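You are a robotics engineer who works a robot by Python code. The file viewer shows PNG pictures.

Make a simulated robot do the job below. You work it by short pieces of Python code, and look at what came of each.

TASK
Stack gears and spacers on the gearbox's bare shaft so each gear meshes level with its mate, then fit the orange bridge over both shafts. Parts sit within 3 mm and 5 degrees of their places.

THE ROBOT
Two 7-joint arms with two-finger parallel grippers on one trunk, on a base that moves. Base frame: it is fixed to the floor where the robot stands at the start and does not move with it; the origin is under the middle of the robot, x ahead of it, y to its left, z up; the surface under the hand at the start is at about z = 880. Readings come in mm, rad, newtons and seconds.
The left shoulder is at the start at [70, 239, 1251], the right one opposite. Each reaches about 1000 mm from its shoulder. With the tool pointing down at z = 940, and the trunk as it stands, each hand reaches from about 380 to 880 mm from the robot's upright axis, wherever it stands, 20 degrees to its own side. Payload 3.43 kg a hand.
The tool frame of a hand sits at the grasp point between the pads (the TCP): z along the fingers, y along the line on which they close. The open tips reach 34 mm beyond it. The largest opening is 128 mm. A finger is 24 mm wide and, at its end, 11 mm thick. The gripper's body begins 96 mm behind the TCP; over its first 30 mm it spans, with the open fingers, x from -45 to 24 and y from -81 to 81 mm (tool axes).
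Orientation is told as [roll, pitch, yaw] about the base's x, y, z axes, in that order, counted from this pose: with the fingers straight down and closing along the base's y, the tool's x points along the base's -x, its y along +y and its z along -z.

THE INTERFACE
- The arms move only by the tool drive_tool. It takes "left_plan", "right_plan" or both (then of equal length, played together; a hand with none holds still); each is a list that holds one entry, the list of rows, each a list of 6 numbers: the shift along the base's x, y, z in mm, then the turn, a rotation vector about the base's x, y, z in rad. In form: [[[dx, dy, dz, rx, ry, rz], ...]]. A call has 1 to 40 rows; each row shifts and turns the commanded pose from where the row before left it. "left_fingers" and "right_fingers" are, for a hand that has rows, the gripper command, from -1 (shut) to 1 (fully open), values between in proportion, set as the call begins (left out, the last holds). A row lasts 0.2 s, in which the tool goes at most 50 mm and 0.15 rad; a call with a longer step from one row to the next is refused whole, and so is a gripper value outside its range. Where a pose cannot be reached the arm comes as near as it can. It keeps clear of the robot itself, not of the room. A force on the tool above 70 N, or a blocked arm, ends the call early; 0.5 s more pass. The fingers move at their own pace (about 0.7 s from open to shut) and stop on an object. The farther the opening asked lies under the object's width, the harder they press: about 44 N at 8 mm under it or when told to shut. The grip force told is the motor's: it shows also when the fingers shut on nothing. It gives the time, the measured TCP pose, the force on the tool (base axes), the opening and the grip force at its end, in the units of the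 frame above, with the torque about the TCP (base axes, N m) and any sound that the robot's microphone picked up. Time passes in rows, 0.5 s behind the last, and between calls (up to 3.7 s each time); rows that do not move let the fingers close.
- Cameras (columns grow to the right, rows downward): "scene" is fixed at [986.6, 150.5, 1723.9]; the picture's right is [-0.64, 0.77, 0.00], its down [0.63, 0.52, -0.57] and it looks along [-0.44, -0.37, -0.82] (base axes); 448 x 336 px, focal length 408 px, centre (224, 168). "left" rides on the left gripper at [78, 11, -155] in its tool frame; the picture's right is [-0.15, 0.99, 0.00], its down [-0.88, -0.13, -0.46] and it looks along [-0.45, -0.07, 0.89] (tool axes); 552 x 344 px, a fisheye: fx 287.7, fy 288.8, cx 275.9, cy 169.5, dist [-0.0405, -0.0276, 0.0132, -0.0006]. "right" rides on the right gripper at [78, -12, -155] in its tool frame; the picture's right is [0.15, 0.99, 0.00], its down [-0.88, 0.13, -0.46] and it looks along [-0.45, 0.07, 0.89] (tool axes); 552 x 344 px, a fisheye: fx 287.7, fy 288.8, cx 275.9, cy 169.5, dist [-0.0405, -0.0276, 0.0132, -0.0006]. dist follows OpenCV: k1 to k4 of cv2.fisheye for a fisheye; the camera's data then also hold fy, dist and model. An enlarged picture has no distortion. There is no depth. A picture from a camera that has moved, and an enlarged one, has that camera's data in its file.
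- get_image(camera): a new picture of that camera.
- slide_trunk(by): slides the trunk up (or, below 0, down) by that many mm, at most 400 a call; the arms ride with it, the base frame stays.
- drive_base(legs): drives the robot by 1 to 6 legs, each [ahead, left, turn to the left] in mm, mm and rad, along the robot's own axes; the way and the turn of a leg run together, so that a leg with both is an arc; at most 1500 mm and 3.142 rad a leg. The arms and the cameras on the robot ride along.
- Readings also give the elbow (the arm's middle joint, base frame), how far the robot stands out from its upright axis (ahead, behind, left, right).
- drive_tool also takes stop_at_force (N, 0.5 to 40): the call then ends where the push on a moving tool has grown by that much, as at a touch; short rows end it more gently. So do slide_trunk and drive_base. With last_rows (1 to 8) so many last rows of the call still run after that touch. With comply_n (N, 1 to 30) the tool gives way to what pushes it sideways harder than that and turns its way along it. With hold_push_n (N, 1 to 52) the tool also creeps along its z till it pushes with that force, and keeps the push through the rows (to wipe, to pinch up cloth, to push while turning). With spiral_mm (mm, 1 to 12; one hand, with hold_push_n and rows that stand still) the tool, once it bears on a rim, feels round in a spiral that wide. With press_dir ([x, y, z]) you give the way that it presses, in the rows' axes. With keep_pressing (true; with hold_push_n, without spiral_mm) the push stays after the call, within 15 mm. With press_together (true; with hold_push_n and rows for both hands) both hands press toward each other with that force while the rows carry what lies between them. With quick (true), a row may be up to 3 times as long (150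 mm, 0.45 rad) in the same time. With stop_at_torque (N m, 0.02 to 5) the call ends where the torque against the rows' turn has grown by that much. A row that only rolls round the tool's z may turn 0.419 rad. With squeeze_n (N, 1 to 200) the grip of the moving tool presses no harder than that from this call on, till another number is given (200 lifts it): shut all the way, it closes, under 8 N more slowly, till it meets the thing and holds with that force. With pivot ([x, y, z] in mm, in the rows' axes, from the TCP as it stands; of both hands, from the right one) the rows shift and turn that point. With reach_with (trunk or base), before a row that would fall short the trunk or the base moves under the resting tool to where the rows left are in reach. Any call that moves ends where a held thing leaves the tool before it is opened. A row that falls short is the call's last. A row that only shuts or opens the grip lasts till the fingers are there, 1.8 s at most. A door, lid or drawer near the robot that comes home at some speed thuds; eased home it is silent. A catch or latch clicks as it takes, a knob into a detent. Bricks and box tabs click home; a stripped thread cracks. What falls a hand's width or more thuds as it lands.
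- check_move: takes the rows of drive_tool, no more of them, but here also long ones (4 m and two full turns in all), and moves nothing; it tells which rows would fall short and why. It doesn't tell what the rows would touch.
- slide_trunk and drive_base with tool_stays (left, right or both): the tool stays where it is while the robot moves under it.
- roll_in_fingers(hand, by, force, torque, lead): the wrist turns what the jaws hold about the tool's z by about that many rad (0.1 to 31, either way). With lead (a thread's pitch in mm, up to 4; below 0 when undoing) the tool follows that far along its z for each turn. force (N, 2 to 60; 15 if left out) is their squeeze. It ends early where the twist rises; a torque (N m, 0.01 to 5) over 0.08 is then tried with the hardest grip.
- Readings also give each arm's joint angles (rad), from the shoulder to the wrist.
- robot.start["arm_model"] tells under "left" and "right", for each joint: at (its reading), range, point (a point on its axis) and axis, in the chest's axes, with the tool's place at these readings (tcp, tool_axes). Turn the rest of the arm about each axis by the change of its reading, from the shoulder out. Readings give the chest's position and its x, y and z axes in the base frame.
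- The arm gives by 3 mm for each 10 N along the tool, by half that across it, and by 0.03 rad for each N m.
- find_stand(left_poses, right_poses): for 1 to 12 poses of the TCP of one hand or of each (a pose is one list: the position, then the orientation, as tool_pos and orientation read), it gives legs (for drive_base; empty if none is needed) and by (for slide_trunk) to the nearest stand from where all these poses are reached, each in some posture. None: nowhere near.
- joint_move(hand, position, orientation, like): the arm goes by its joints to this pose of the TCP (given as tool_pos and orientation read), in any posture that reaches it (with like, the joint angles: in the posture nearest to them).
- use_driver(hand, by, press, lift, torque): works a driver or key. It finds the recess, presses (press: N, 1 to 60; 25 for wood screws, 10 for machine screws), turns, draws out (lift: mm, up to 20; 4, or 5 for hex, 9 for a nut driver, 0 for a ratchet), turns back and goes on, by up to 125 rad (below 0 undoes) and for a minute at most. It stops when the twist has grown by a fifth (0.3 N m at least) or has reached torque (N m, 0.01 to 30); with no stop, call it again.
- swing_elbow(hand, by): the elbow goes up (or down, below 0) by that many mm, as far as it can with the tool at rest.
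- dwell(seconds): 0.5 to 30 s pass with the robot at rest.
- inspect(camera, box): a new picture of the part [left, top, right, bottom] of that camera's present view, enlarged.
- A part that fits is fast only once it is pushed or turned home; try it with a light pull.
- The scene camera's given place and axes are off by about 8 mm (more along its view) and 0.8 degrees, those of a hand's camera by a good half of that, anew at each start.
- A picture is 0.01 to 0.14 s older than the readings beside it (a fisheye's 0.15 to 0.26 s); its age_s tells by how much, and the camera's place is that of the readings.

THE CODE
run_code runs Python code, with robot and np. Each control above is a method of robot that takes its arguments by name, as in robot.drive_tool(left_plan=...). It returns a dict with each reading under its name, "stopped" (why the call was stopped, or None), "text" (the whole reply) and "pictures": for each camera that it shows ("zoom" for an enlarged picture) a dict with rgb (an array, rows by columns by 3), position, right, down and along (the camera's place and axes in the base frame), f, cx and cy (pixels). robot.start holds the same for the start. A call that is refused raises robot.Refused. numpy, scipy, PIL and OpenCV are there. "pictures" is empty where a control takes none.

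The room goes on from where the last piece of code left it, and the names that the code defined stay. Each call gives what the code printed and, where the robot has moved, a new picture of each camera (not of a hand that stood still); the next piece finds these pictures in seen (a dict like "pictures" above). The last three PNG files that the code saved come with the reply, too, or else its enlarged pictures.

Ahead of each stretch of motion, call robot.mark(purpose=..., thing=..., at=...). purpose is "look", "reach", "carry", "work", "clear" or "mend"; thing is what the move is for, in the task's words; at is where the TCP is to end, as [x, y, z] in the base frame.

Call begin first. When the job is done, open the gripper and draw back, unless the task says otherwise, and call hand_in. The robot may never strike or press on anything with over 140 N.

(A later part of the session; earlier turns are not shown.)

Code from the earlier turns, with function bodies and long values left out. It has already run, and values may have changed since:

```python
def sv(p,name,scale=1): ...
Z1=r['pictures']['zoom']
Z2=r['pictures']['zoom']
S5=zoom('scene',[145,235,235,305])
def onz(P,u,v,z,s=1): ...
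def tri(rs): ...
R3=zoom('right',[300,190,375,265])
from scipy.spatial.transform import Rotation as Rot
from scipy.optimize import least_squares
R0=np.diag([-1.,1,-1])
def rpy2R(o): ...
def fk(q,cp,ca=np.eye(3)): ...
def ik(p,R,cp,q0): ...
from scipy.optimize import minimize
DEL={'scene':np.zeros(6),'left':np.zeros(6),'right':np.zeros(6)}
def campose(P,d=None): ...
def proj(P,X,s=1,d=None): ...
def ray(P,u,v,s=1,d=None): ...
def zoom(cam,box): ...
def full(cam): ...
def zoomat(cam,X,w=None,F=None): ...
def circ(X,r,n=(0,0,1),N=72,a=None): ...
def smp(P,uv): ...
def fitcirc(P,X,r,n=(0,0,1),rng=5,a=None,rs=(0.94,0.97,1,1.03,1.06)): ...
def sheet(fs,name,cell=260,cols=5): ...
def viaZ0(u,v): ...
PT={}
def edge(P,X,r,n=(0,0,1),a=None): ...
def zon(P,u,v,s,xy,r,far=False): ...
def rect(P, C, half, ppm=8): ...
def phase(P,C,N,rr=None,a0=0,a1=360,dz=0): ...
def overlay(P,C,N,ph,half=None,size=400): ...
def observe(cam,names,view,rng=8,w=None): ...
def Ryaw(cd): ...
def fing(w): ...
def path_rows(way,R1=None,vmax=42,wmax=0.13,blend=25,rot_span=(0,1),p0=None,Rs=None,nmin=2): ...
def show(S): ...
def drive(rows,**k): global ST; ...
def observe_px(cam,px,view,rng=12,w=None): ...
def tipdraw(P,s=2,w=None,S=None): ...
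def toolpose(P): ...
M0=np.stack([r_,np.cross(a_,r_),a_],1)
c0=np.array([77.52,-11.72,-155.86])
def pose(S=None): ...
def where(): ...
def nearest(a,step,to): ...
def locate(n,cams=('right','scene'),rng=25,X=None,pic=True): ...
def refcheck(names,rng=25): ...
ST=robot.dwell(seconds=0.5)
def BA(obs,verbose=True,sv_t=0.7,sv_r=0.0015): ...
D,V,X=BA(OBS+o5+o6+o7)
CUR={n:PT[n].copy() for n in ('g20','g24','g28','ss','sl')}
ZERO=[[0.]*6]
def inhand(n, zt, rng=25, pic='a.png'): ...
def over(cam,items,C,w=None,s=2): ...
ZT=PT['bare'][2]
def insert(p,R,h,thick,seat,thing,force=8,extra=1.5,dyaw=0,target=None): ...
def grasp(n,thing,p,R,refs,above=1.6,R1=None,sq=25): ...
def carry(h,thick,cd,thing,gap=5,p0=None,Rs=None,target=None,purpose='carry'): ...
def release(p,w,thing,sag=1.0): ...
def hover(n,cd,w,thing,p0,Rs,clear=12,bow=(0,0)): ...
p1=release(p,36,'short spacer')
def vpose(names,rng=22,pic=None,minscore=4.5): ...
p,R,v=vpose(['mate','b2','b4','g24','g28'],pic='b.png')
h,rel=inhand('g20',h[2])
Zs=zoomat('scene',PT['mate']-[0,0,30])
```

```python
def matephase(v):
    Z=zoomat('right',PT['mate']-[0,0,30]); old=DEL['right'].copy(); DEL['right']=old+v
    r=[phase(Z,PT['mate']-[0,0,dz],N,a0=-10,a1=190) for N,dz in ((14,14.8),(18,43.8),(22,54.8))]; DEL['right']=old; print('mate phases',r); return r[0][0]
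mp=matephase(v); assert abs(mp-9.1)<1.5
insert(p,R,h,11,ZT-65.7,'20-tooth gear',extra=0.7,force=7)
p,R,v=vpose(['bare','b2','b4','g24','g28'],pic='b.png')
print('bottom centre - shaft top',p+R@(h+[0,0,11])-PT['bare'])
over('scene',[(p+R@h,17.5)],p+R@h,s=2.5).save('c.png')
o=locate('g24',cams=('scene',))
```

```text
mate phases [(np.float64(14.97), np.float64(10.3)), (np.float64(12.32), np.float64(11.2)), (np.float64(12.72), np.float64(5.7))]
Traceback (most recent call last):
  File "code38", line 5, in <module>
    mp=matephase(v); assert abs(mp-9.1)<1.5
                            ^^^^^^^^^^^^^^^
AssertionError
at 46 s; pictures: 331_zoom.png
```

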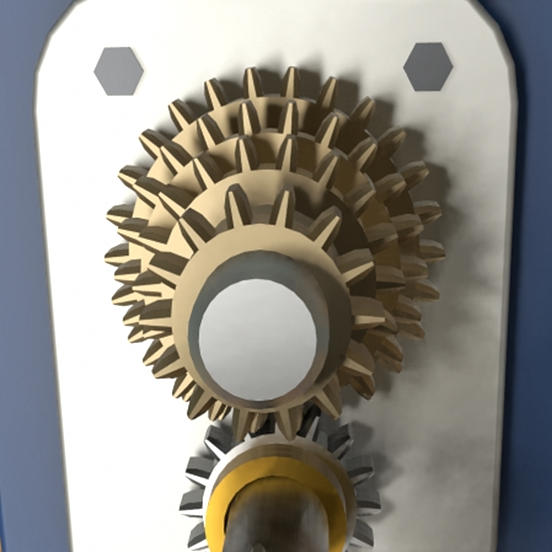

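```python
Z=zoomat('right',PT['mate']-[0,0,30])
ang=[]
for (u,w_),dz,N in [((233,185),16,14),((289,184),16,14),((247,101),56,22),((289,100),56,22)]:
    o_,d_=ray(Z,u,w_,d=DEL['right']+v); q=o_+d_*(ZT-dz-o_[2])/d_[2]-PT['mate']; ang.append(np.degrees(np.arctan2(q[1],q[0]))%(360/N)); print(N,np.hypot(*q[:2]),ang[-1])
assert abs(np.mean(ang)-9.1)<1.5
insert(p,R,h,11,ZT-65.7,'20-tooth gear',extra=0.7,force=7)
p,R,v=vpose(['bare','b2','b4','g24','g28'],pic='b.png')
print('bottom centre - shaft top',p+R@(h+[0,0,11])-PT['bare'])
over('scene',[(p+R@h,17.5)],p+R@h,s=2.5).save('c.png')
o=locate('g24',cams=('scene',))
```

```text
14 16.005820445761444 7.8140997072709695
14 16.145830591404682 8.683935335762605
22 23.681557131921576 8.117673294616743
22 23.752851646635172 9.812658893437412
seat tcp [685.0400359883785, -152.15128263290487, 970.9657994073513]
pos [684.8, -151.4, 1036.8] rpy [ -0.17  -0.17 -90.07] F [-0.3, -0.5, -0.1] T [0.02, -0.02, 0.0] w 41.8 g 24.9 stop stopped in row 4 (right hand): the force on the tool changed by as much as was asked; the commanded pose now lies on the row's line, as far along as the tool got
   right joints allow a turn about the tool's z of: [3.316, -2.618]
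   stopped in row 4 (right hand): the force on the tool changed by as much as was asked; the commanded pose now lies on the row's line, as far along as the tool got
vision [ 684.48 -149.69 1035.52] [ -0.06  -0.26 -90.03] tip [ 684.44 -149.84 1001.52] used ['bare', 'b2', 'b4', 'g24', 'g28'] maxres 0.1
bottom centre - shaft top [-0.51  2.47 -1.15]
g24 scene [ 784.81 -191.93  902.4 ] r 8.65 score 11.0 (np.float64(10.94), np.float64(12.3))
at 48 s; pictures: scene, right, b.png, c.png, a.png
```

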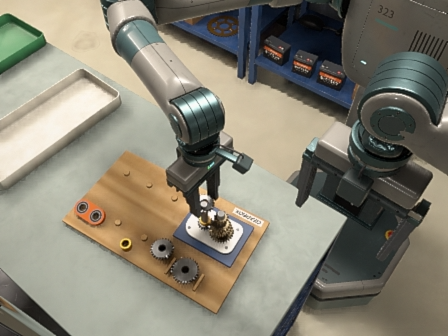

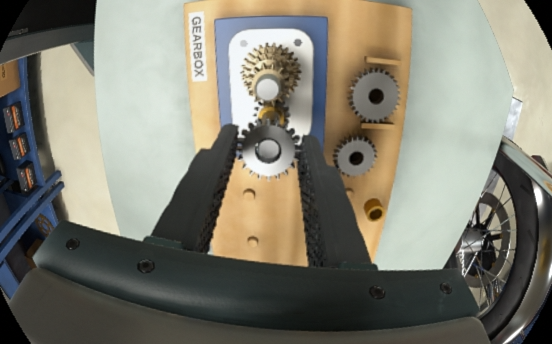

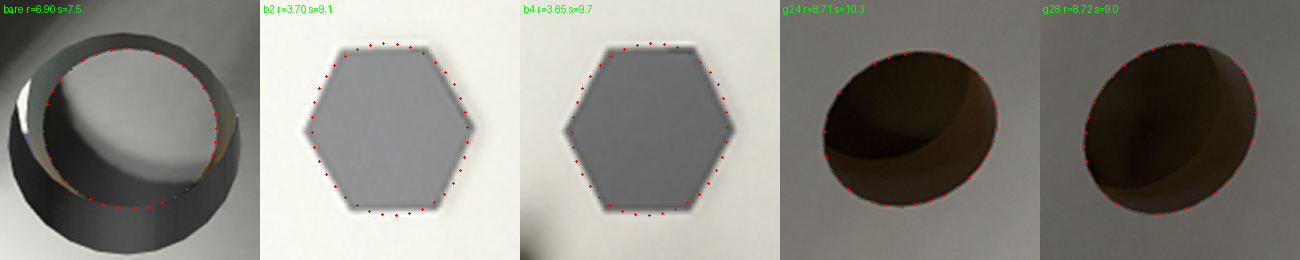

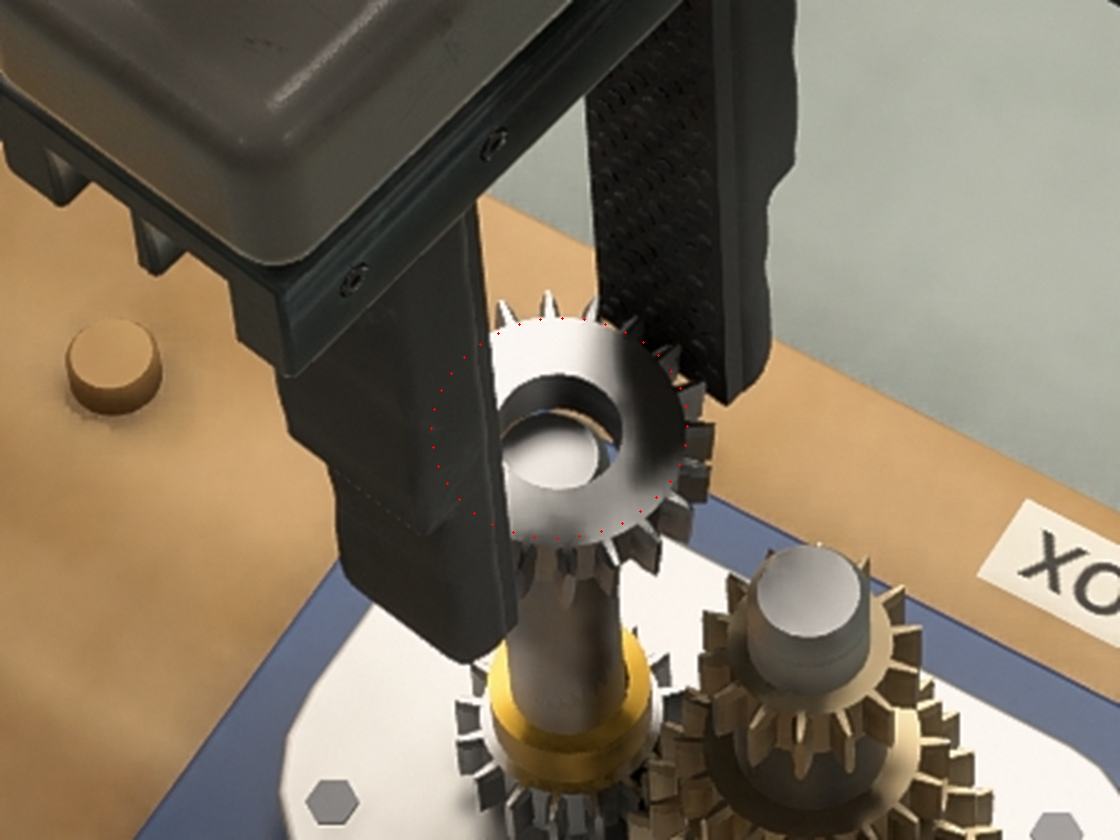

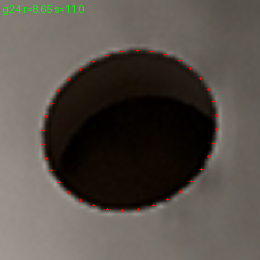

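```python
ST=robot.dwell(seconds=0.6); show(ST)
p,R,v=vpose(['mate','b2','b4','g24','g28'])
h,rel=inhand('g20',h[2])
print('bottom centre - shaft top',p+R@(h+[0,0,11])-PT['bare'])
def tiltfit(n,h):
    F=full('right'); p_,R_=toolpose(F); Z=zoomat('right',p_+R_@h,F=F,w=110); N=int(n[1:])
    def sc(x):
        nn=R_@np.array([x[3]/50,x[4]/50,-1]); X=p_+R_@x[:3]
        return -(edge(Z,X,8.8,nn)+edge(Z,X,N-2.5,nn,a=np.arange(240)*2*np.pi/240))
    best=min((minimize(sc,x0,method='Nelder-Mead',options={'initial_simplex':np.vstack([x0,x0+np.diag([.15,.15,.5,1,1])]),'xatol':.01,'fatol':1e-4}) for t in (-6,-3,0,3,6) for x0 in [np.r_[h,t,0]]),key=lambda s:s.fun)
    print('tilt fit',best.x[:3],np.degrees(best.x[3:]/50),-best.fun); return best.x
tiltfit('g20',h)
```

```text
pos [684.4, -151.8, 1035.3] rpy [ -0.17  -0.17 -90.07] F [-0.3, -0.6, 0.0] T [0.0, -0.02, -0.05] w 41.8 g 25.6 stop None
   right_mean force: [0.5, 0.4, -0.8]
vision [ 684.44 -150.15 1036.25] [ -0.12  -0.24 -90.08] tip [ 684.36 -150.29 1002.25] used ['mate', 'b2', 'b4', 'g24', 'g28'] maxres 0.12
tooth rel 9.88 half pitch 9.0 9.6
in hand [-0.24  0.   24.67] r 8.86 score 9.0
bottom centre - shaft top [-0.56  2.12 -0.42]
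tilt fit [ 0.05 -0.07 24.69] [ 6.1 -0.1] 16.461469466531206
at 48 s; pictures: scene, a.png
```

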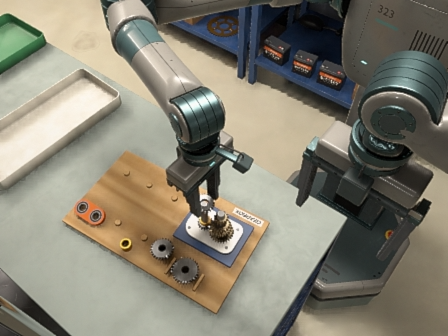

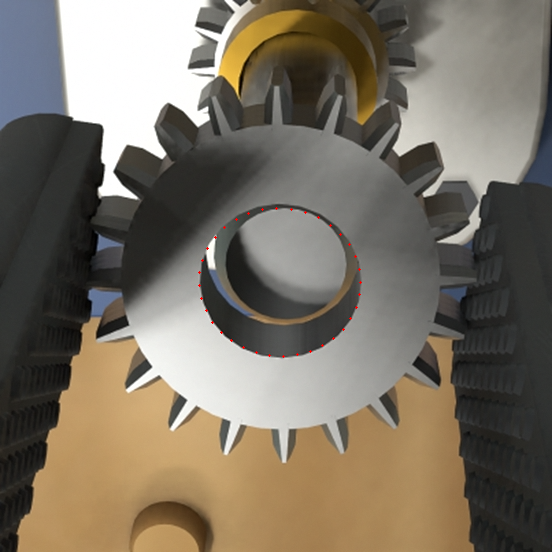

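```python
nt=np.array([np.tan(np.radians(6.0)),0,-1]); nt/=np.linalg.norm(nt); ht=np.array([0.05,-0.05,24.69]); hb=ht-11*nt
nw=R@nt; rv=np.cross(nw,[0,0,1]); R1=Rot.from_rotvec(rv).as_matrix()@R
tg=PT['bare']+[0,0,1.5]-R1@hb; print(tg,np.degrees(rv))
rows=path_rows([tg],R1,p0=p,Rs=R,nmin=4)
robot.mark(purpose='mend',thing='20-tooth gear',at=[float(x) for x in tg]); drive(rows+ZERO*3)
p,R,v=vpose(['mate','b2','b4','g24','g28'])
x=tiltfit('g20',ht); nt=np.array([x[3]/50,x[4]/50,-1]); nt/=np.linalg.norm(nt); hb=x[:3]-11*nt
print('normal',np.degrees(R@nt)[:2],'bottom centre - shaft top',p+R@hb-PT['bare']); inhand('g20',ht[2])
```

```text
[ 684.96 -155.28 1038.05] [ 6.22 -0.13  0.  ]
pos [686.8, -155.3, 1038.7] rpy [  0.06   5.84 -90.18] F [-0.3, -0.4, -1.2] T [0.0, -0.04, 0.0] w 41.8 g 25.4 stop None
   right_mean force: [-0.14, -0.04, -0.88]
   right joints allow a turn about the tool's z of: [3.316, -2.618]
vision [ 686.53 -154.62 1038.49] [ -0.02   5.72 -90.07] tip [ 686.52 -151.24 1004.66] used ['mate', 'b2', 'b4', 'g24', 'g28'] maxres 0.08
tilt fit [ 0.02 -0.09 24.76] [ 6.23 -0.26] 15.792008191793215
normal [-0.23  0.49] bottom centre - shaft top [1.57 0.42 1.85]
tooth rel 10.43 half pitch 9.0 7.9
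in hand [-0.15 -0.02 24.69] r 8.92 score 7.5
at 50 s; pictures: scene, right, a.png
```

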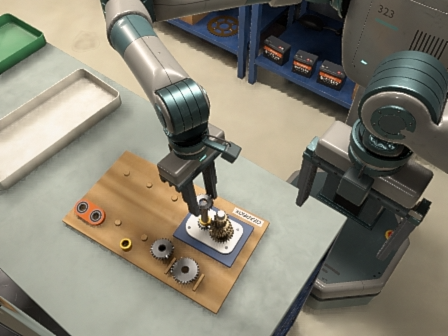

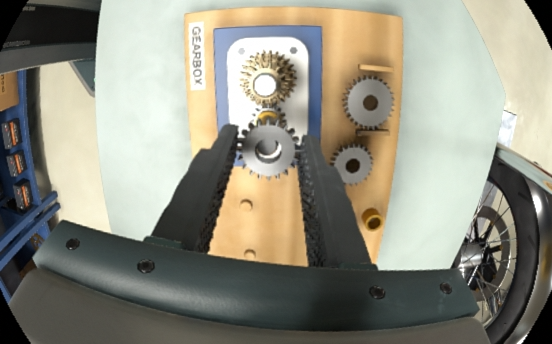

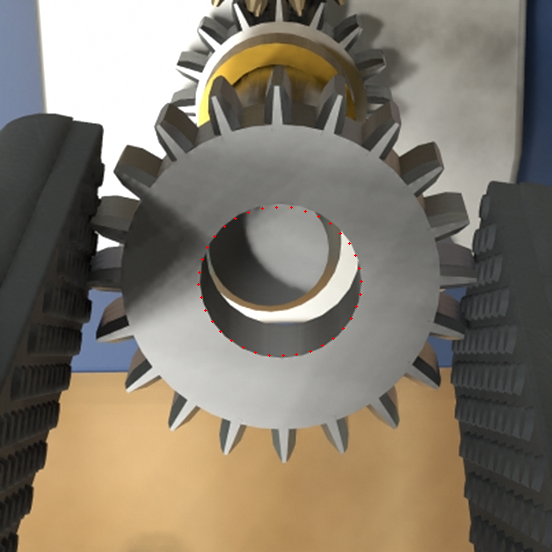

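```python
CMD=np.array([685.16,-154.58,1038.0]); LOG=[]
def drive(rows,**k):
    global ST,CMD
    ST=robot.drive_tool(right_plan=[[[float(x) for x in r] for r in rows]],**k); show(ST)
    CMD=CMD+np.array(rows)[:,:3].sum(0)
    if ST['stopped']: CMD[2]=ST['right_tool_pos'][2]
    print('CMD',CMD); return ST
def insert(corr,gap,seat,thing,force=7,extra=0.7):
    dz=gap+ZT-seat+extra
    rows=[[corr[0],corr[1],-1,0,0,0]]; ent=gap+3; n=int(np.ceil(ent/2.2)); rows+=[[0,0,-ent/n,0,0,0]]*n
    rem=dz-1-ent-5; n=int(np.ceil(rem/5)); rows+=[[0,0,-rem/n,0,0,0]]*n+[[0,0,-3,0,0,0],[0,0,-2,0,0,0]]
    at=CMD+[corr[0],corr[1],-dz+extra]; print('seat tcp',at)
    robot.mark(purpose='carry',thing=thing,at=[float(x) for x in at])
    drive(rows+ZERO*2,stop_at_force=force)
insert((-0.6,-0.35),1.6,ZT-65.7,'20-tooth gear')
p,R,v=vpose(['bare','b2','b4','g24','g28'],pic='b.png')
print('bottom centre - shaft top',p+R@hb-PT['bare'])
over('scene',[(p+R@ht,17.5)],p+R@ht,s=2.5).save('c.png')
```

```text
seat tcp [ 684.56 -154.93  970.7 ]
pos [684.6, -157.1, 969.6] rpy [  0.34   6.02 -90.01] F [-0.6, -0.2, 0.8] T [-0.03, 0.04, -0.05] w 41.8 g 25.4 stop None
   right_mean force: [-0.22, 0.08, 0.32]
   right joints allow a turn about the tool's z of: [3.316, -2.618]
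CMD [ 684.56 -154.93  970.  ]
vision [ 684.86 -155.33  970.45] [  0.26   6.06 -90.01] tip [ 685.02 -151.74  936.64] used ['bare', 'b2', 'b4', 'g24', 'g28'] maxres 0.1
bottom centre - shaft top [  0.07  -0.08 -66.17]
at 54 s; pictures: scene, right, b.png, c.png
```

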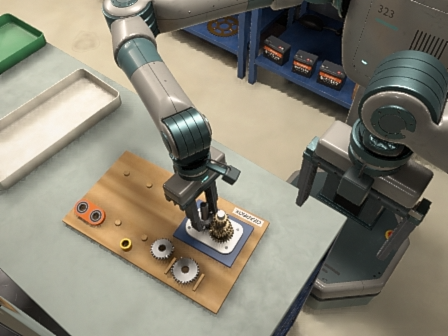

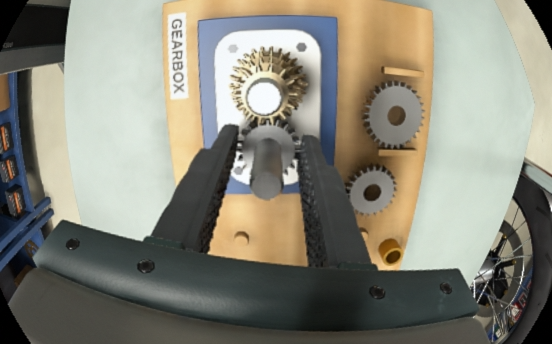

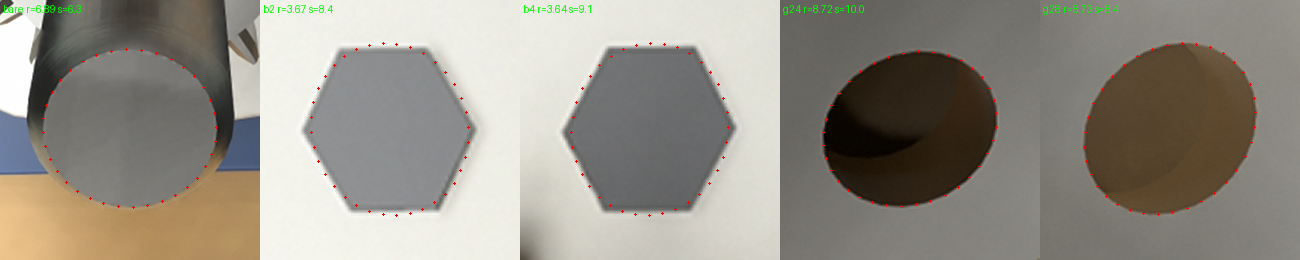

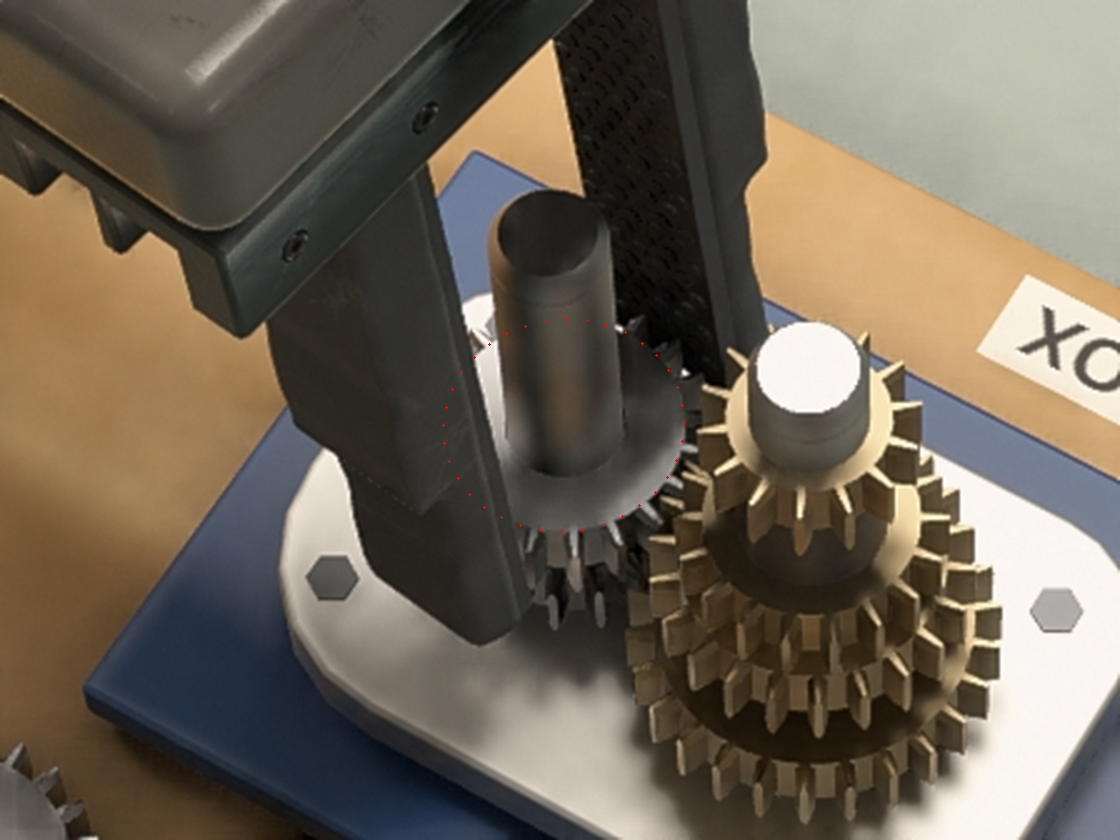

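```python
bl1=tri([ray(Z1,75,398,2),ray(Z2,187,628,2,d=DEL['right']+V['right0'])]); bl2=tri([ray(Z1,528,646,2),ray(Z2,855,625,2,d=DEL['right']+V['right0'])]); print(bl1,bl2)
rl=tri([ray(S5,249,452,2.5),ray(R3,68,948,2,d=DEL['right']+V['right0'])]); print('rail',rl)
zr=rl[0][2]
rail1=np.array([onz(S5,u,w_,zr,2.5)[:2] for u,w_ in [(249,452),(273,466),(397,283),(374,268)]])
rail2=np.array([onz(S5,u,w_,zr,2.5)[:2] for u,w_ in [(590,656),(616,671),(737,480),(712,464)]])
print(rail1,rail2)
ex=np.array([np.cos(np.radians(9.1)),np.sin(np.radians(9.1))])
blue=np.array([bl1[0][:2],bl2[0][:2],bl2[0][:2]-105*ex,bl1[0][:2]-105*ex])
def dens(P): return np.concatenate([np.linspace(P[i],P[(i+1)%len(P)],150) for i in range(len(P))])
OB={'blue':dens(blue),'rail1':dens(rail1),'rail2':dens(rail2),'p6':circ(PT['p6'],7.3)[:,:2],'sl':circ(PT['sl'],12.3)[:,:2],'g28':circ(PT['g28'],29.7)[:,:2]}
def clearance(c,cd,w,skip=()):
    e=np.array([np.cos(np.radians(cd)),np.sin(np.radians(cd))]); f=np.array([-e[1],e[0]]); out={}
    for k,P in OB.items():
        if k in skip: continue
        a=np.abs((P-c[:2])@e)-(w/2+5.5); b=(P-c[:2])@f; da=np.abs(a)-5.5; db=np.abs(b)-12
        d=np.where((da>0)&(db>0),np.hypot(da,db),np.maximum(da,db)).min()
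        if d<15: out[k]=round(float(d),1)
    return out
for cd in (-56.6,-41.6,-26.6,-11.6,3.4,18.4,33.4,48.4,63.4): print(cd,clearance(PT['g24'],cd,58))
for cd in (-12.3,0.6,13.4,26.3): print('g28',cd,clearance(PT['g28'],cd,70,('g28',)))
for cd in (-10,0,9.1,20): print('sl',cd,clearance(PT['sl'],cd,36,('sl',)))
Zg=zoomat('right',PT['g24'],w=130); old=DEL['right'].copy(); DEL['right']=old+v; sv(rect(Zg,np.r_[PT['g24'][:2],899],62.5,8),'a.png'); DEL['right']=old
```

```text
(array([ 747.27, -196.4 ,  899.7 ]), [0.6, 0.6]) (array([722.81, -49.91, 901.11]), [0.3, 0.3])
rail (array([ 821.49, -150.76,  898.42]), [0.3, 0.3])
[[ 821.35 -150.45]
 [ 820.49 -145.38]
 [ 781.72 -152.11]
 [ 782.27 -157.3 ]] [[810.09 -79.49]
 [809.18 -74.29]
 [770.38 -80.62]
 [770.99 -85.94]]
-56.6 {'blue': 10.6, 'rail1': 4.9, 'p6': 5.6, 'g28': 6.8}
-41.6 {'blue': 3.4, 'rail1': 12.8}
-26.6 {'blue': -0.8}
-11.6 {'blue': -2.8}
3.4 {'blue': -2.2}
18.4 {'blue': -3.1}
33.4 {'blue': 4.9, 'rail1': 7.6}
48.4 {'blue': 13.1, 'rail1': 0.3, 'g28': 7.8}
63.4 {'rail1': -3.4, 'p6': 9.4, 'g28': 2.2}
g28 -12.3 {'blue': 6.6, 'rail1': 6.9}
g28 0.6 {'blue': 6.4}
g28 13.4 {'blue': 7.0}
g28 26.3 {'blue': 6.2, 'rail2': 14.1}
sl -10 {'p6': 4.8}
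sl 0 {'p6': 3.3}
sl 9.1 {'p6': 4.3}
sl 20 {'p6': 8.5}
at 54 s; pictures: a.png
```

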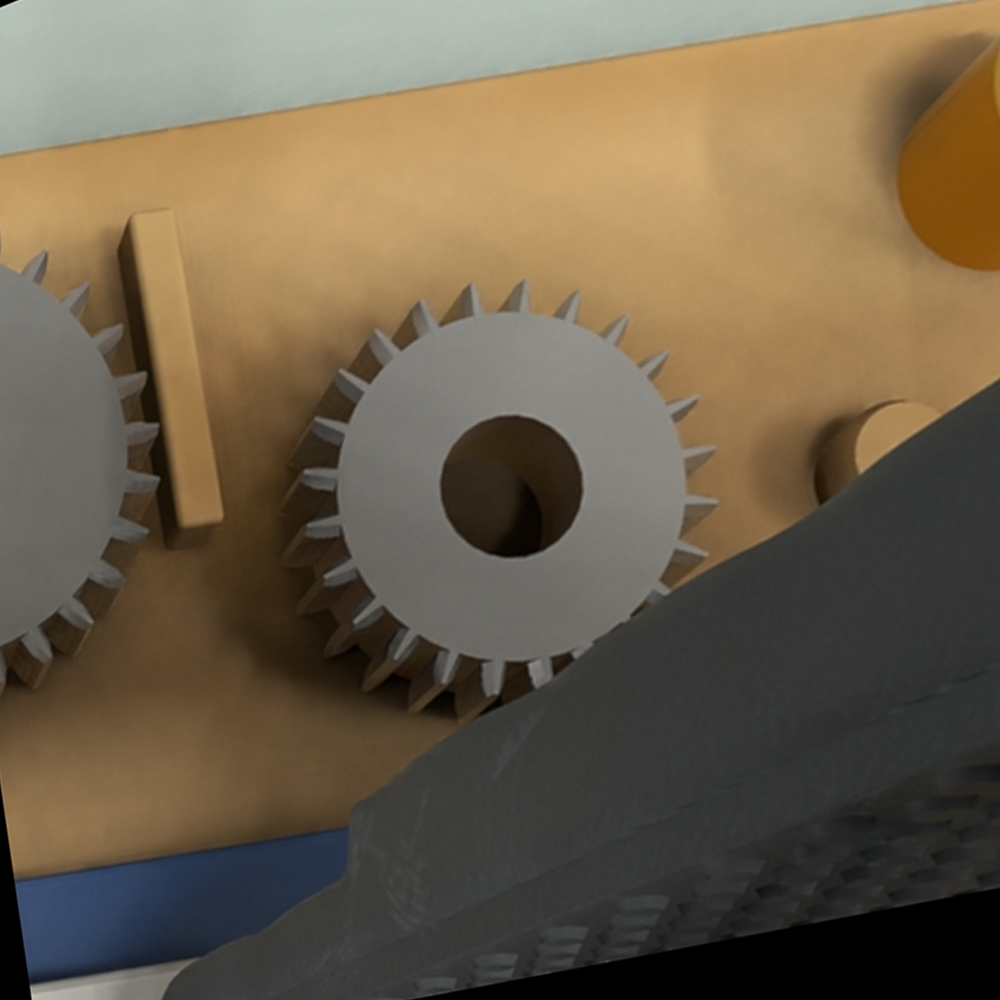

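```python
def release(w,thing,sag=0.8):
    at=np.array([CMD[0],CMD[1],ZT+34+15])
    rows=path_rows([at],p0=CMD+[0,0,sag],vmax=32)
    robot.mark(purpose='clear',thing=thing,at=[float(x) for x in at]); drive([[0,0,sag,0,0,0]]+ZERO*2+rows,right_fingers=fing(w))
    if ST['stopped']: raise RuntimeError('stopped')
release(52,'20-tooth gear',sag=0.3)
hover('g24',33.4,58.5,'24-tooth gear',CMD.copy(),R)
p,R,v=vpose(['b3','b4','g24','g28','p6','p5'],pic='b.png')
o=locate('g24')
over('scene',[(PT['bare']-[0,0,54.9],17.5),(PT['mate']-[0,0,54.9],19.5)],PT['bare']+[0,20,-50],s=2.5).save('c.png')
```

```text
pos [686.4, -155.7, 1050.3] rpy [  0.23   6.13 -90.13] F [-0.5, 0.2, 0.5] T [0.01, 0.02, -0.01] w 52.0 g 0.1 stop None
   right joints allow a turn about the tool's z of: [3.316, -2.618]
CMD [ 684.56 -154.93 1050.  ]
target [ 784.86 -191.91  948.4 ] 8
pos [785.1, -192.9, 948.8] rpy [ -0.06   0.11 -56.44] F [-0.1, 0.4, 0.1] T [-0.01, 0.0, 0.0] w 58.9 g 0.0 stop None
   right_mean force: [0.21, -0.09, -0.23]
   right joints allow a turn about the tool's z of: [4.189, -1.745]
CMD [ 784.86 -191.91  948.4 ]
vision [ 784.4  -190.96  948.59] [ -0.02   0.24 -56.53] tip [ 784.31 -190.84  914.59] used ['b3', 'g24', 'g28', 'p6', 'p5'] maxres 0.1
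g24 right [ 783.61 -193.07  902.4 ] r 8.75 score 9.4 (np.float64(10.91), np.float64(14.5))
g24 scene [ 784.73 -191.84  902.4 ] r 8.58 score 7.7 (np.float64(10.65), np.float64(12.4))
at 58 s; pictures: scene, right, b.png, a.png, c.png
```

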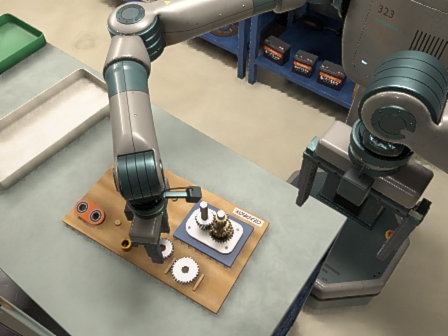

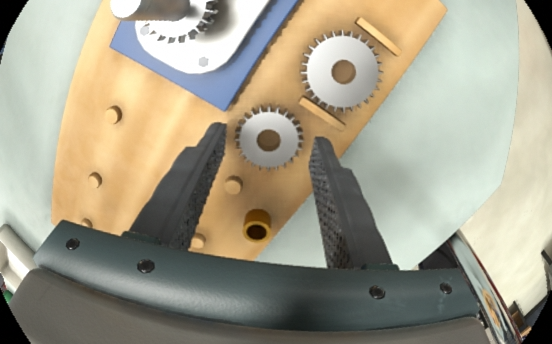

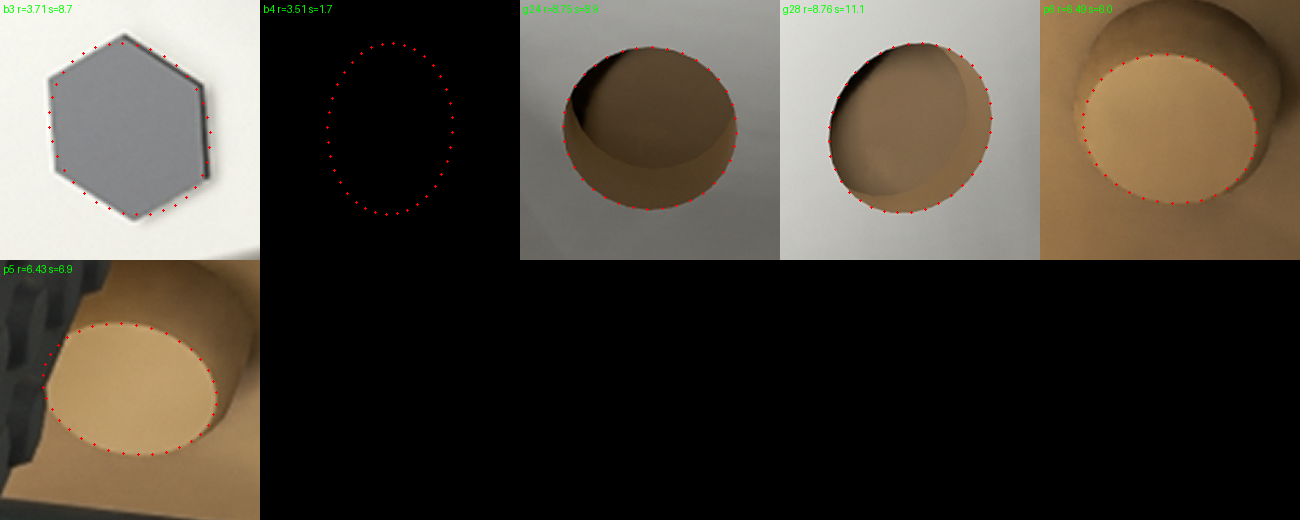

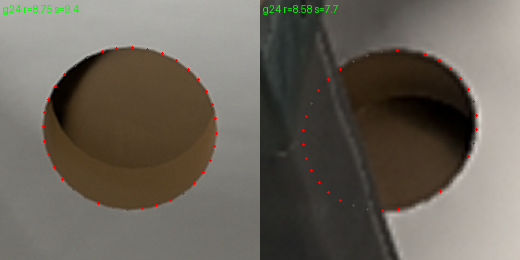

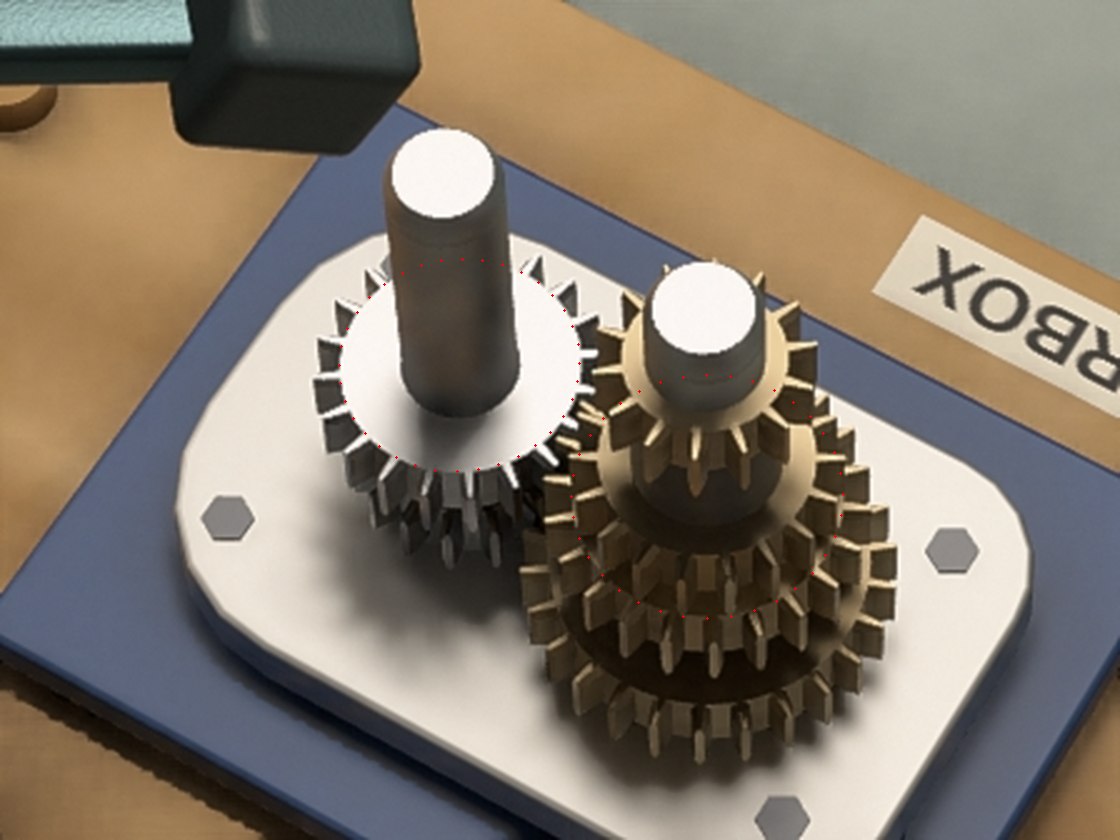

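```python
def carry(h,thick,cd,thing,Rs,gap=4.5,target=None,R1=None):
    p0=CMD.copy(); R1=Ryaw(cd) if R1 is None else R1; b=PT['bare'] if target is None else target
    tg=b+[0,0,gap]-R1@(h+[0,0,thick]); zc=tg[2]+24; d=p0[:2]-tg[:2]; L=np.linalg.norm(d)
    rows=path_rows([p0+[0,0,55],np.r_[tg[:2]+d*min(1,95/L),zc],[tg[0],tg[1],zc],tg+[0,0,6]],R1,vmax=33,blend=35,p0=p0,Rs=Rs,rot_span=(0.12,0.85))
    rows+=[[0,0,-3.5,0,0,0],[0,0,-1.7,0,0,0],[0,0,-0.8,0,0,0]]
    robot.mark(purpose='carry',thing=thing,at=[float(x) for x in tg]); print('target',tg,len(rows))
    drive(rows+ZERO); return tg
p,R,h,rel=grasp('g24','24-tooth gear',CMD.copy(),R,['b3','g28','p6'],above=2,R1=Ryaw(33.4),sq=32)
assert 47<ST['right_width']<52 and abs(rel-7.5)<2
tg=carry(h,11,16.6,'24-tooth gear',R)
p,R,v=vpose(['mate','b2','b4','g28'],pic='b.png')
h,rel=inhand('g24',h[2]); tiltfit('g24',h)
print('bottom centre - shaft top',p+R@(h+[0,0,11])-PT['bare'])
sv(zoomat('right',PT['mate']-[0,10,30]),'c.png')
```

```text
pos [784.2, -193.4, 927.5] rpy [ -0.06  -0.29 -56.55] F [-0.1, 0.4, 0.2] T [-0.01, 0.0, 0.02] w 58.9 g 0.0 stop None
   right joints allow a turn about the tool's z of: [4.189, -1.745]
CMD [ 784.86 -191.91  927.39]
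tooth rel 7.54 half pitch 7.5 13.5
in hand [ 0.65  0.02 25.  ] r 8.75 score 9.2
pos [784.1, -193.4, 927.3] rpy [ -0.06  -0.17 -56.55] F [0.0, 0.8, 0.0] T [0.0, -0.03, 0.03] w 50.3 g 22.9 stop None
   right_mean force: [0.37, -0.14, 0.49]
   right joints allow a turn about the tool's z of: [4.189, -1.745]
CMD [ 784.86 -191.91  927.39]
vision [ 784.82 -191.72  927.24] [ -0.1   -0.1  -56.59] tip [ 784.81 -191.8   893.24] used ['b3', 'g28', 'p6'] maxres 0.04
tooth rel 7.42 half pitch 7.5 13.1
in hand [ 0.02 -0.03 24.84] r 8.77 score 9.1
target [ 684.94 -152.66 1041.34] 13
pos [686.7, -153.9, 1040.8] rpy [ -0.34  -0.06 -73.28] F [0.1, 0.0, -2.1] T [-0.01, -0.03, 0.02] w 50.3 g 26.1 stop None
   right joints allow a turn about the tool's z of: [3.665, -2.269]
CMD [ 684.94 -152.66 1041.34]
vision [ 686.23 -152.86 1042.39] [ -0.36  -0.15 -73.31] tip [ 686.05 -153.01 1008.39] used ['mate', 'b2', 'b4', 'g28'] maxres 0.09
tooth rel 8.58 half pitch 7.5 5.8
in hand [ 0.05 -0.08 24.84] r 8.79 score 7.5
tilt fit [-0.12 -0.07 25.23] [-0.15 -0.19] 13.549369857178029
bottom centre - shaft top [ 1.03 -0.34  5.55]
at 64 s; pictures: scene, right, b.png, a.png, c.png
```

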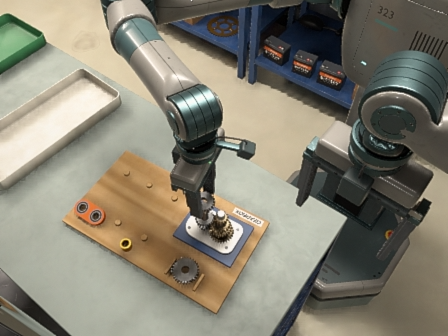

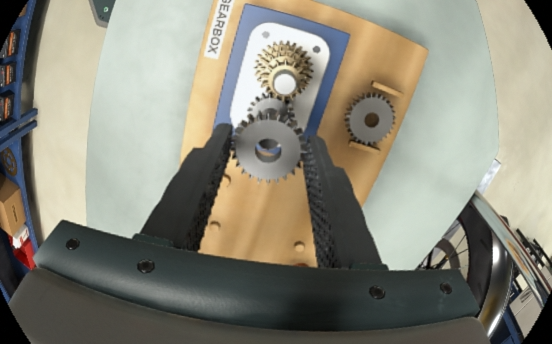

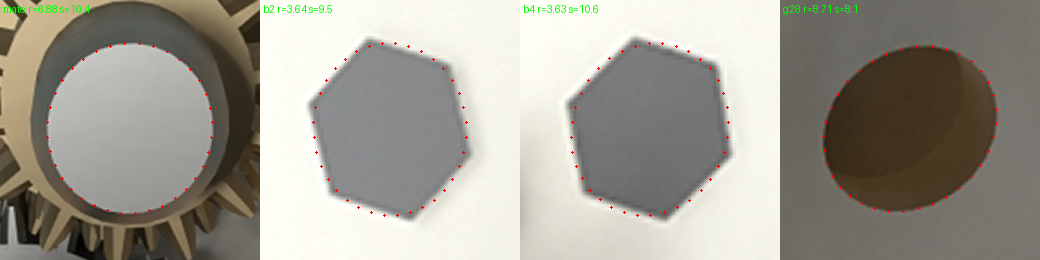

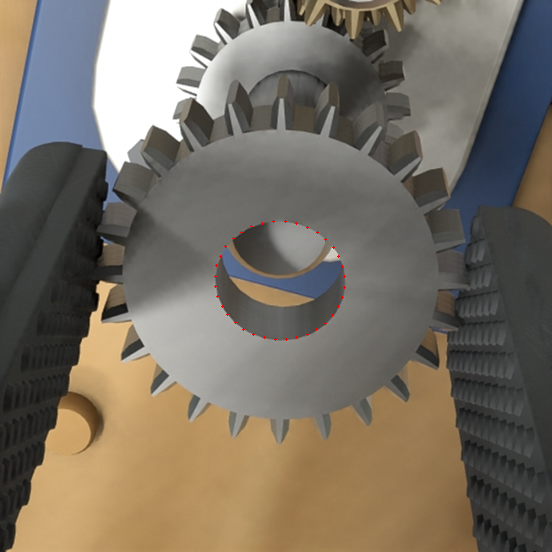

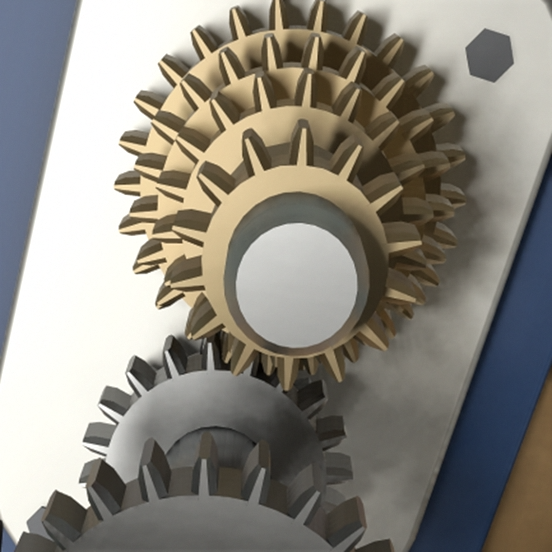

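```python
insert((-0.55,0.1),4.8,ZT-55,'24-tooth gear',extra=1.0)
p,R,v=vpose(['bare','b2','b4','g28'],pic='b.png')
print('bottom centre - shaft top',p+R@(h+[0,0,11])-PT['bare'])
over('scene',[(p+R@h,21.5)],p+R@h,s=2.5).save('c.png')
o=locate('sl',cams=('scene',))
```

```text
seat tcp [ 684.39 -152.56  981.54]
pos [684.7, -153.2, 981.9] rpy [ -0.23  -0.06 -73.28] F [-1.0, -0.8, 3.1] T [0.01, 0.04, 0.03] w 50.3 g 26.4 stop None
   right_mean force: [-0.27, -0.82, 2.1]
   right joints allow a turn about the tool's z of: [3.665, -2.269]
CMD [ 684.39 -152.56  980.54]
vision [ 684.72 -152.45  982.25] [ -0.24  -0.04 -73.29] tip [ 684.59 -152.52  948.25] used ['bare', 'b2', 'b4', 'g28'] maxres 0.09
bottom centre - shaft top [ -0.43   0.16 -54.59]
sl scene [ 829.83 -258.51  909.29] r 8.65 score 14.0 None
at 68 s; pictures: scene, right, b.png, c.png, a.png
```

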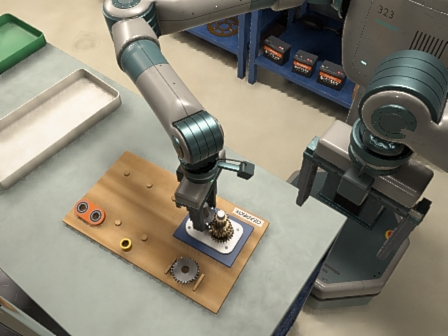

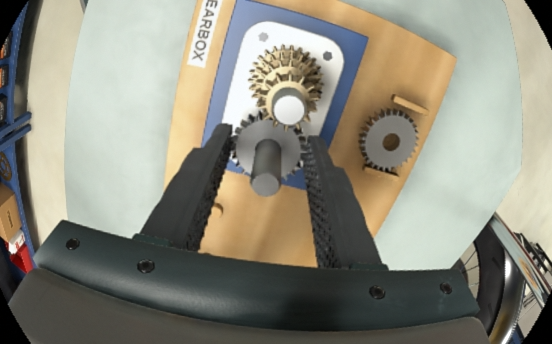

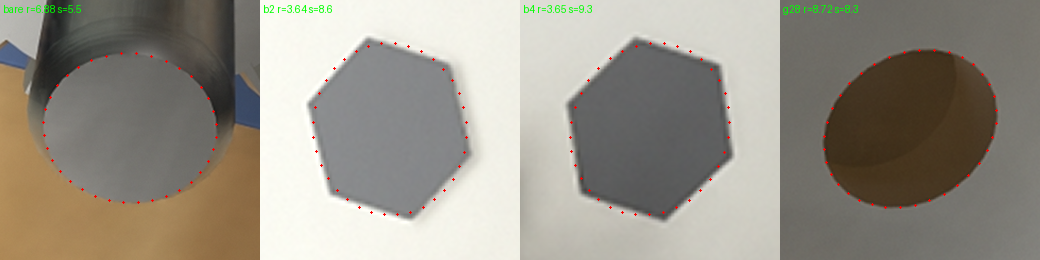

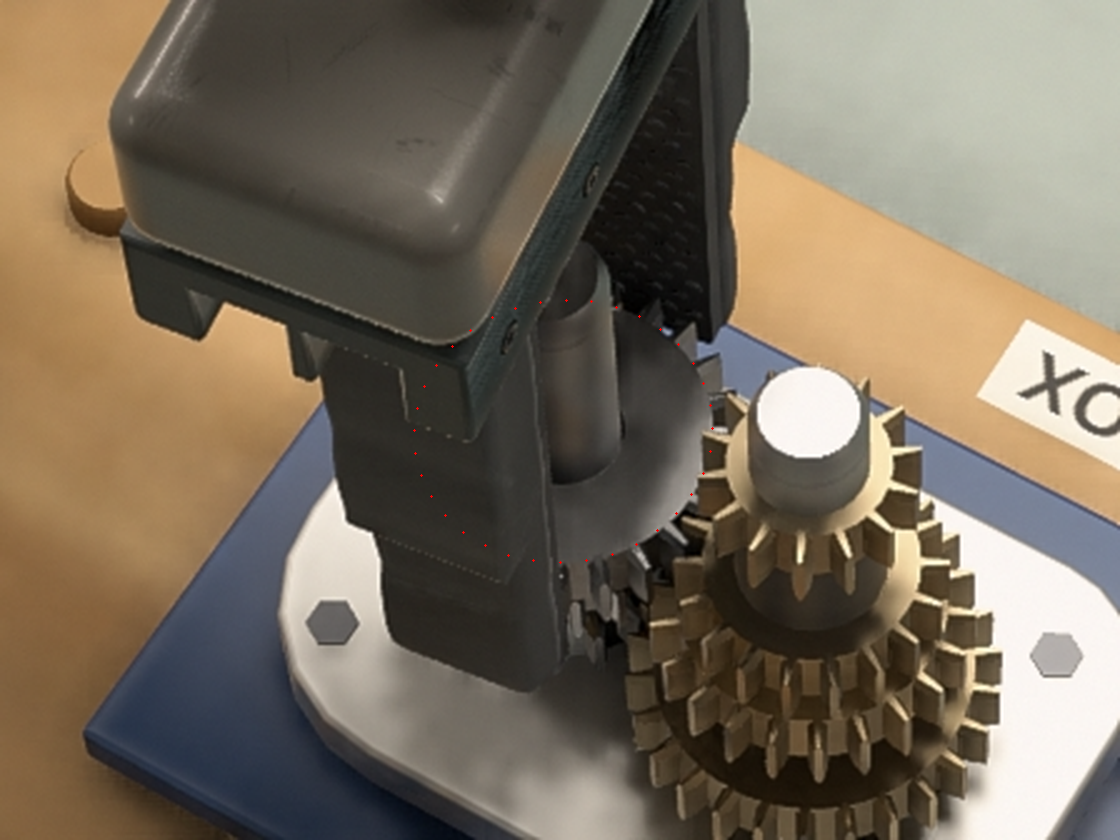

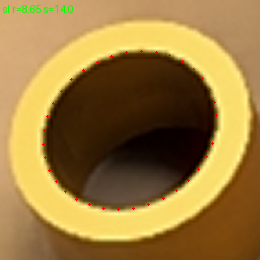

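```python
release(60,'24-tooth gear')
hover('sl',16.6,36,'long spacer',CMD.copy(),R)
p,R,v=vpose(['b3','p3','p2','sl'],pic='b.png')
o=locate('sl')
over('scene',[(PT['bare']-[0,0,43.8],21.5),(PT['mate']-[0,0,43.8],15.5)],PT['bare']+[0,20,-50],s=2.5).save('c.png')
assert o[0][1]['score']>6 and np.linalg.norm((p-CUR['sl'])[:2])<3.5 and np.linalg.norm((o[0][1]['X']-CUR['sl'])[:2])<4
p,R,h,rel=grasp('sl','long spacer',CMD.copy(),R,['b3','p3','p2','p1'],above=3,R1=Ryaw(16.6),sq=25)
assert 21<ST['right_width']<25
tg=carry(h,18,16.6,'long spacer',R)
p,R,v=vpose(['mate','b2','b4','g28'],pic='b.png')
h,rel=inhand('sl',h[2])
print('bottom centre - shaft top',p+R@(h+[0,0,18])-PT['bare'])
```

```text
pos [685.5, -152.9, 1050.1] rpy [ -0.34  -0.06 -73.28] F [-0.3, 0.0, 0.9] T [0.01, 0.0, 0.0] w 60.3 g 0.1 stop None
   right joints allow a turn about the tool's z of: [3.665, -2.269]
CMD [ 684.39 -152.56 1050.  ]
target [ 829.89 -258.53  955.29] 9
pos [831.1, -258.4, 954.2] rpy [  0.29  -0.29 -73.17] F [0.1, 0.7, -0.2] T [0.03, -0.03, -0.01] w 36.2 g 0.1 stop None
   right_mean force: [0.26, -0.07, -0.46]
   right joints allow a turn about the tool's z of: [4.189, -1.745]
CMD [ 829.89 -258.53  955.29]
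vision [ 830.1  -257.14  957.62] [  0.29  -0.16 -73.17] tip [ 830.3  -257.18  923.62] used ['p3', 'p2', 'sl'] maxres 0.07
sl right [ 829.63 -257.58  909.29] r 8.73 score 8.9 None
sl scene [ 829.75 -258.48  909.29] r 8.66 score 9.8 None
pos [830.5, -259.5, 927.9] rpy [ -0.06   0.29 -73.74] F [0.9, 0.3, 0.5] T [-0.02, 0.0, 0.02] w 36.2 g 0.0 stop None
   right joints allow a turn about the tool's z of: [4.189, -1.745]
CMD [ 829.89 -258.53  928.39]
in hand [ 0.41 -0.68 19.1 ] r 8.78 score 8.6
pos [830.7, -259.4, 927.5] rpy [ -0.06   0.06 -73.74] F [-0.2, -0.1, 1.1] T [-0.02, 0.02, -0.01] w 22.9 g 21.3 stop None
   right_mean force: [-0.14, -0.18, 0.32]
   right joints allow a turn about the tool's z of: [4.189, -1.745]
CMD [ 829.89 -258.53  928.39]
vision [ 830.9  -258.26  928.  ] [ -0.03   0.02 -73.74] tip [ 830.88 -258.25  894.  ] used ['p3', 'p2', 'p1'] maxres 0.14
in hand [ 0.03 -0.01 18.71] r 8.82 score 8.2
target [ 684.93 -152.68 1042.2 ] 14
pos [685.4, -153.5, 1041.9] rpy [ -0.06   0.   -73.74] F [0.4, 0.1, -0.1] T [0.02, -0.02, 0.0] w 22.8 g 21.2 stop None
   right joints allow a turn about the tool's z of: [3.665, -2.269]
CMD [ 684.93 -152.68 1042.2 ]
vision [ 685.44 -151.91 1042.11] [ -0.03   0.05 -73.71] tip [ 685.42 -151.88 1008.11] used ['mate', 'b2', 'b4', 'g28'] maxres 0.17
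in hand [ 0.05 -0.04 18.71] r 8.83 score 7.2
bottom centre - shaft top [0.45 0.81 4.4 ]
at 79 s; pictures: scene, right, c.png, b.png, a.png
```

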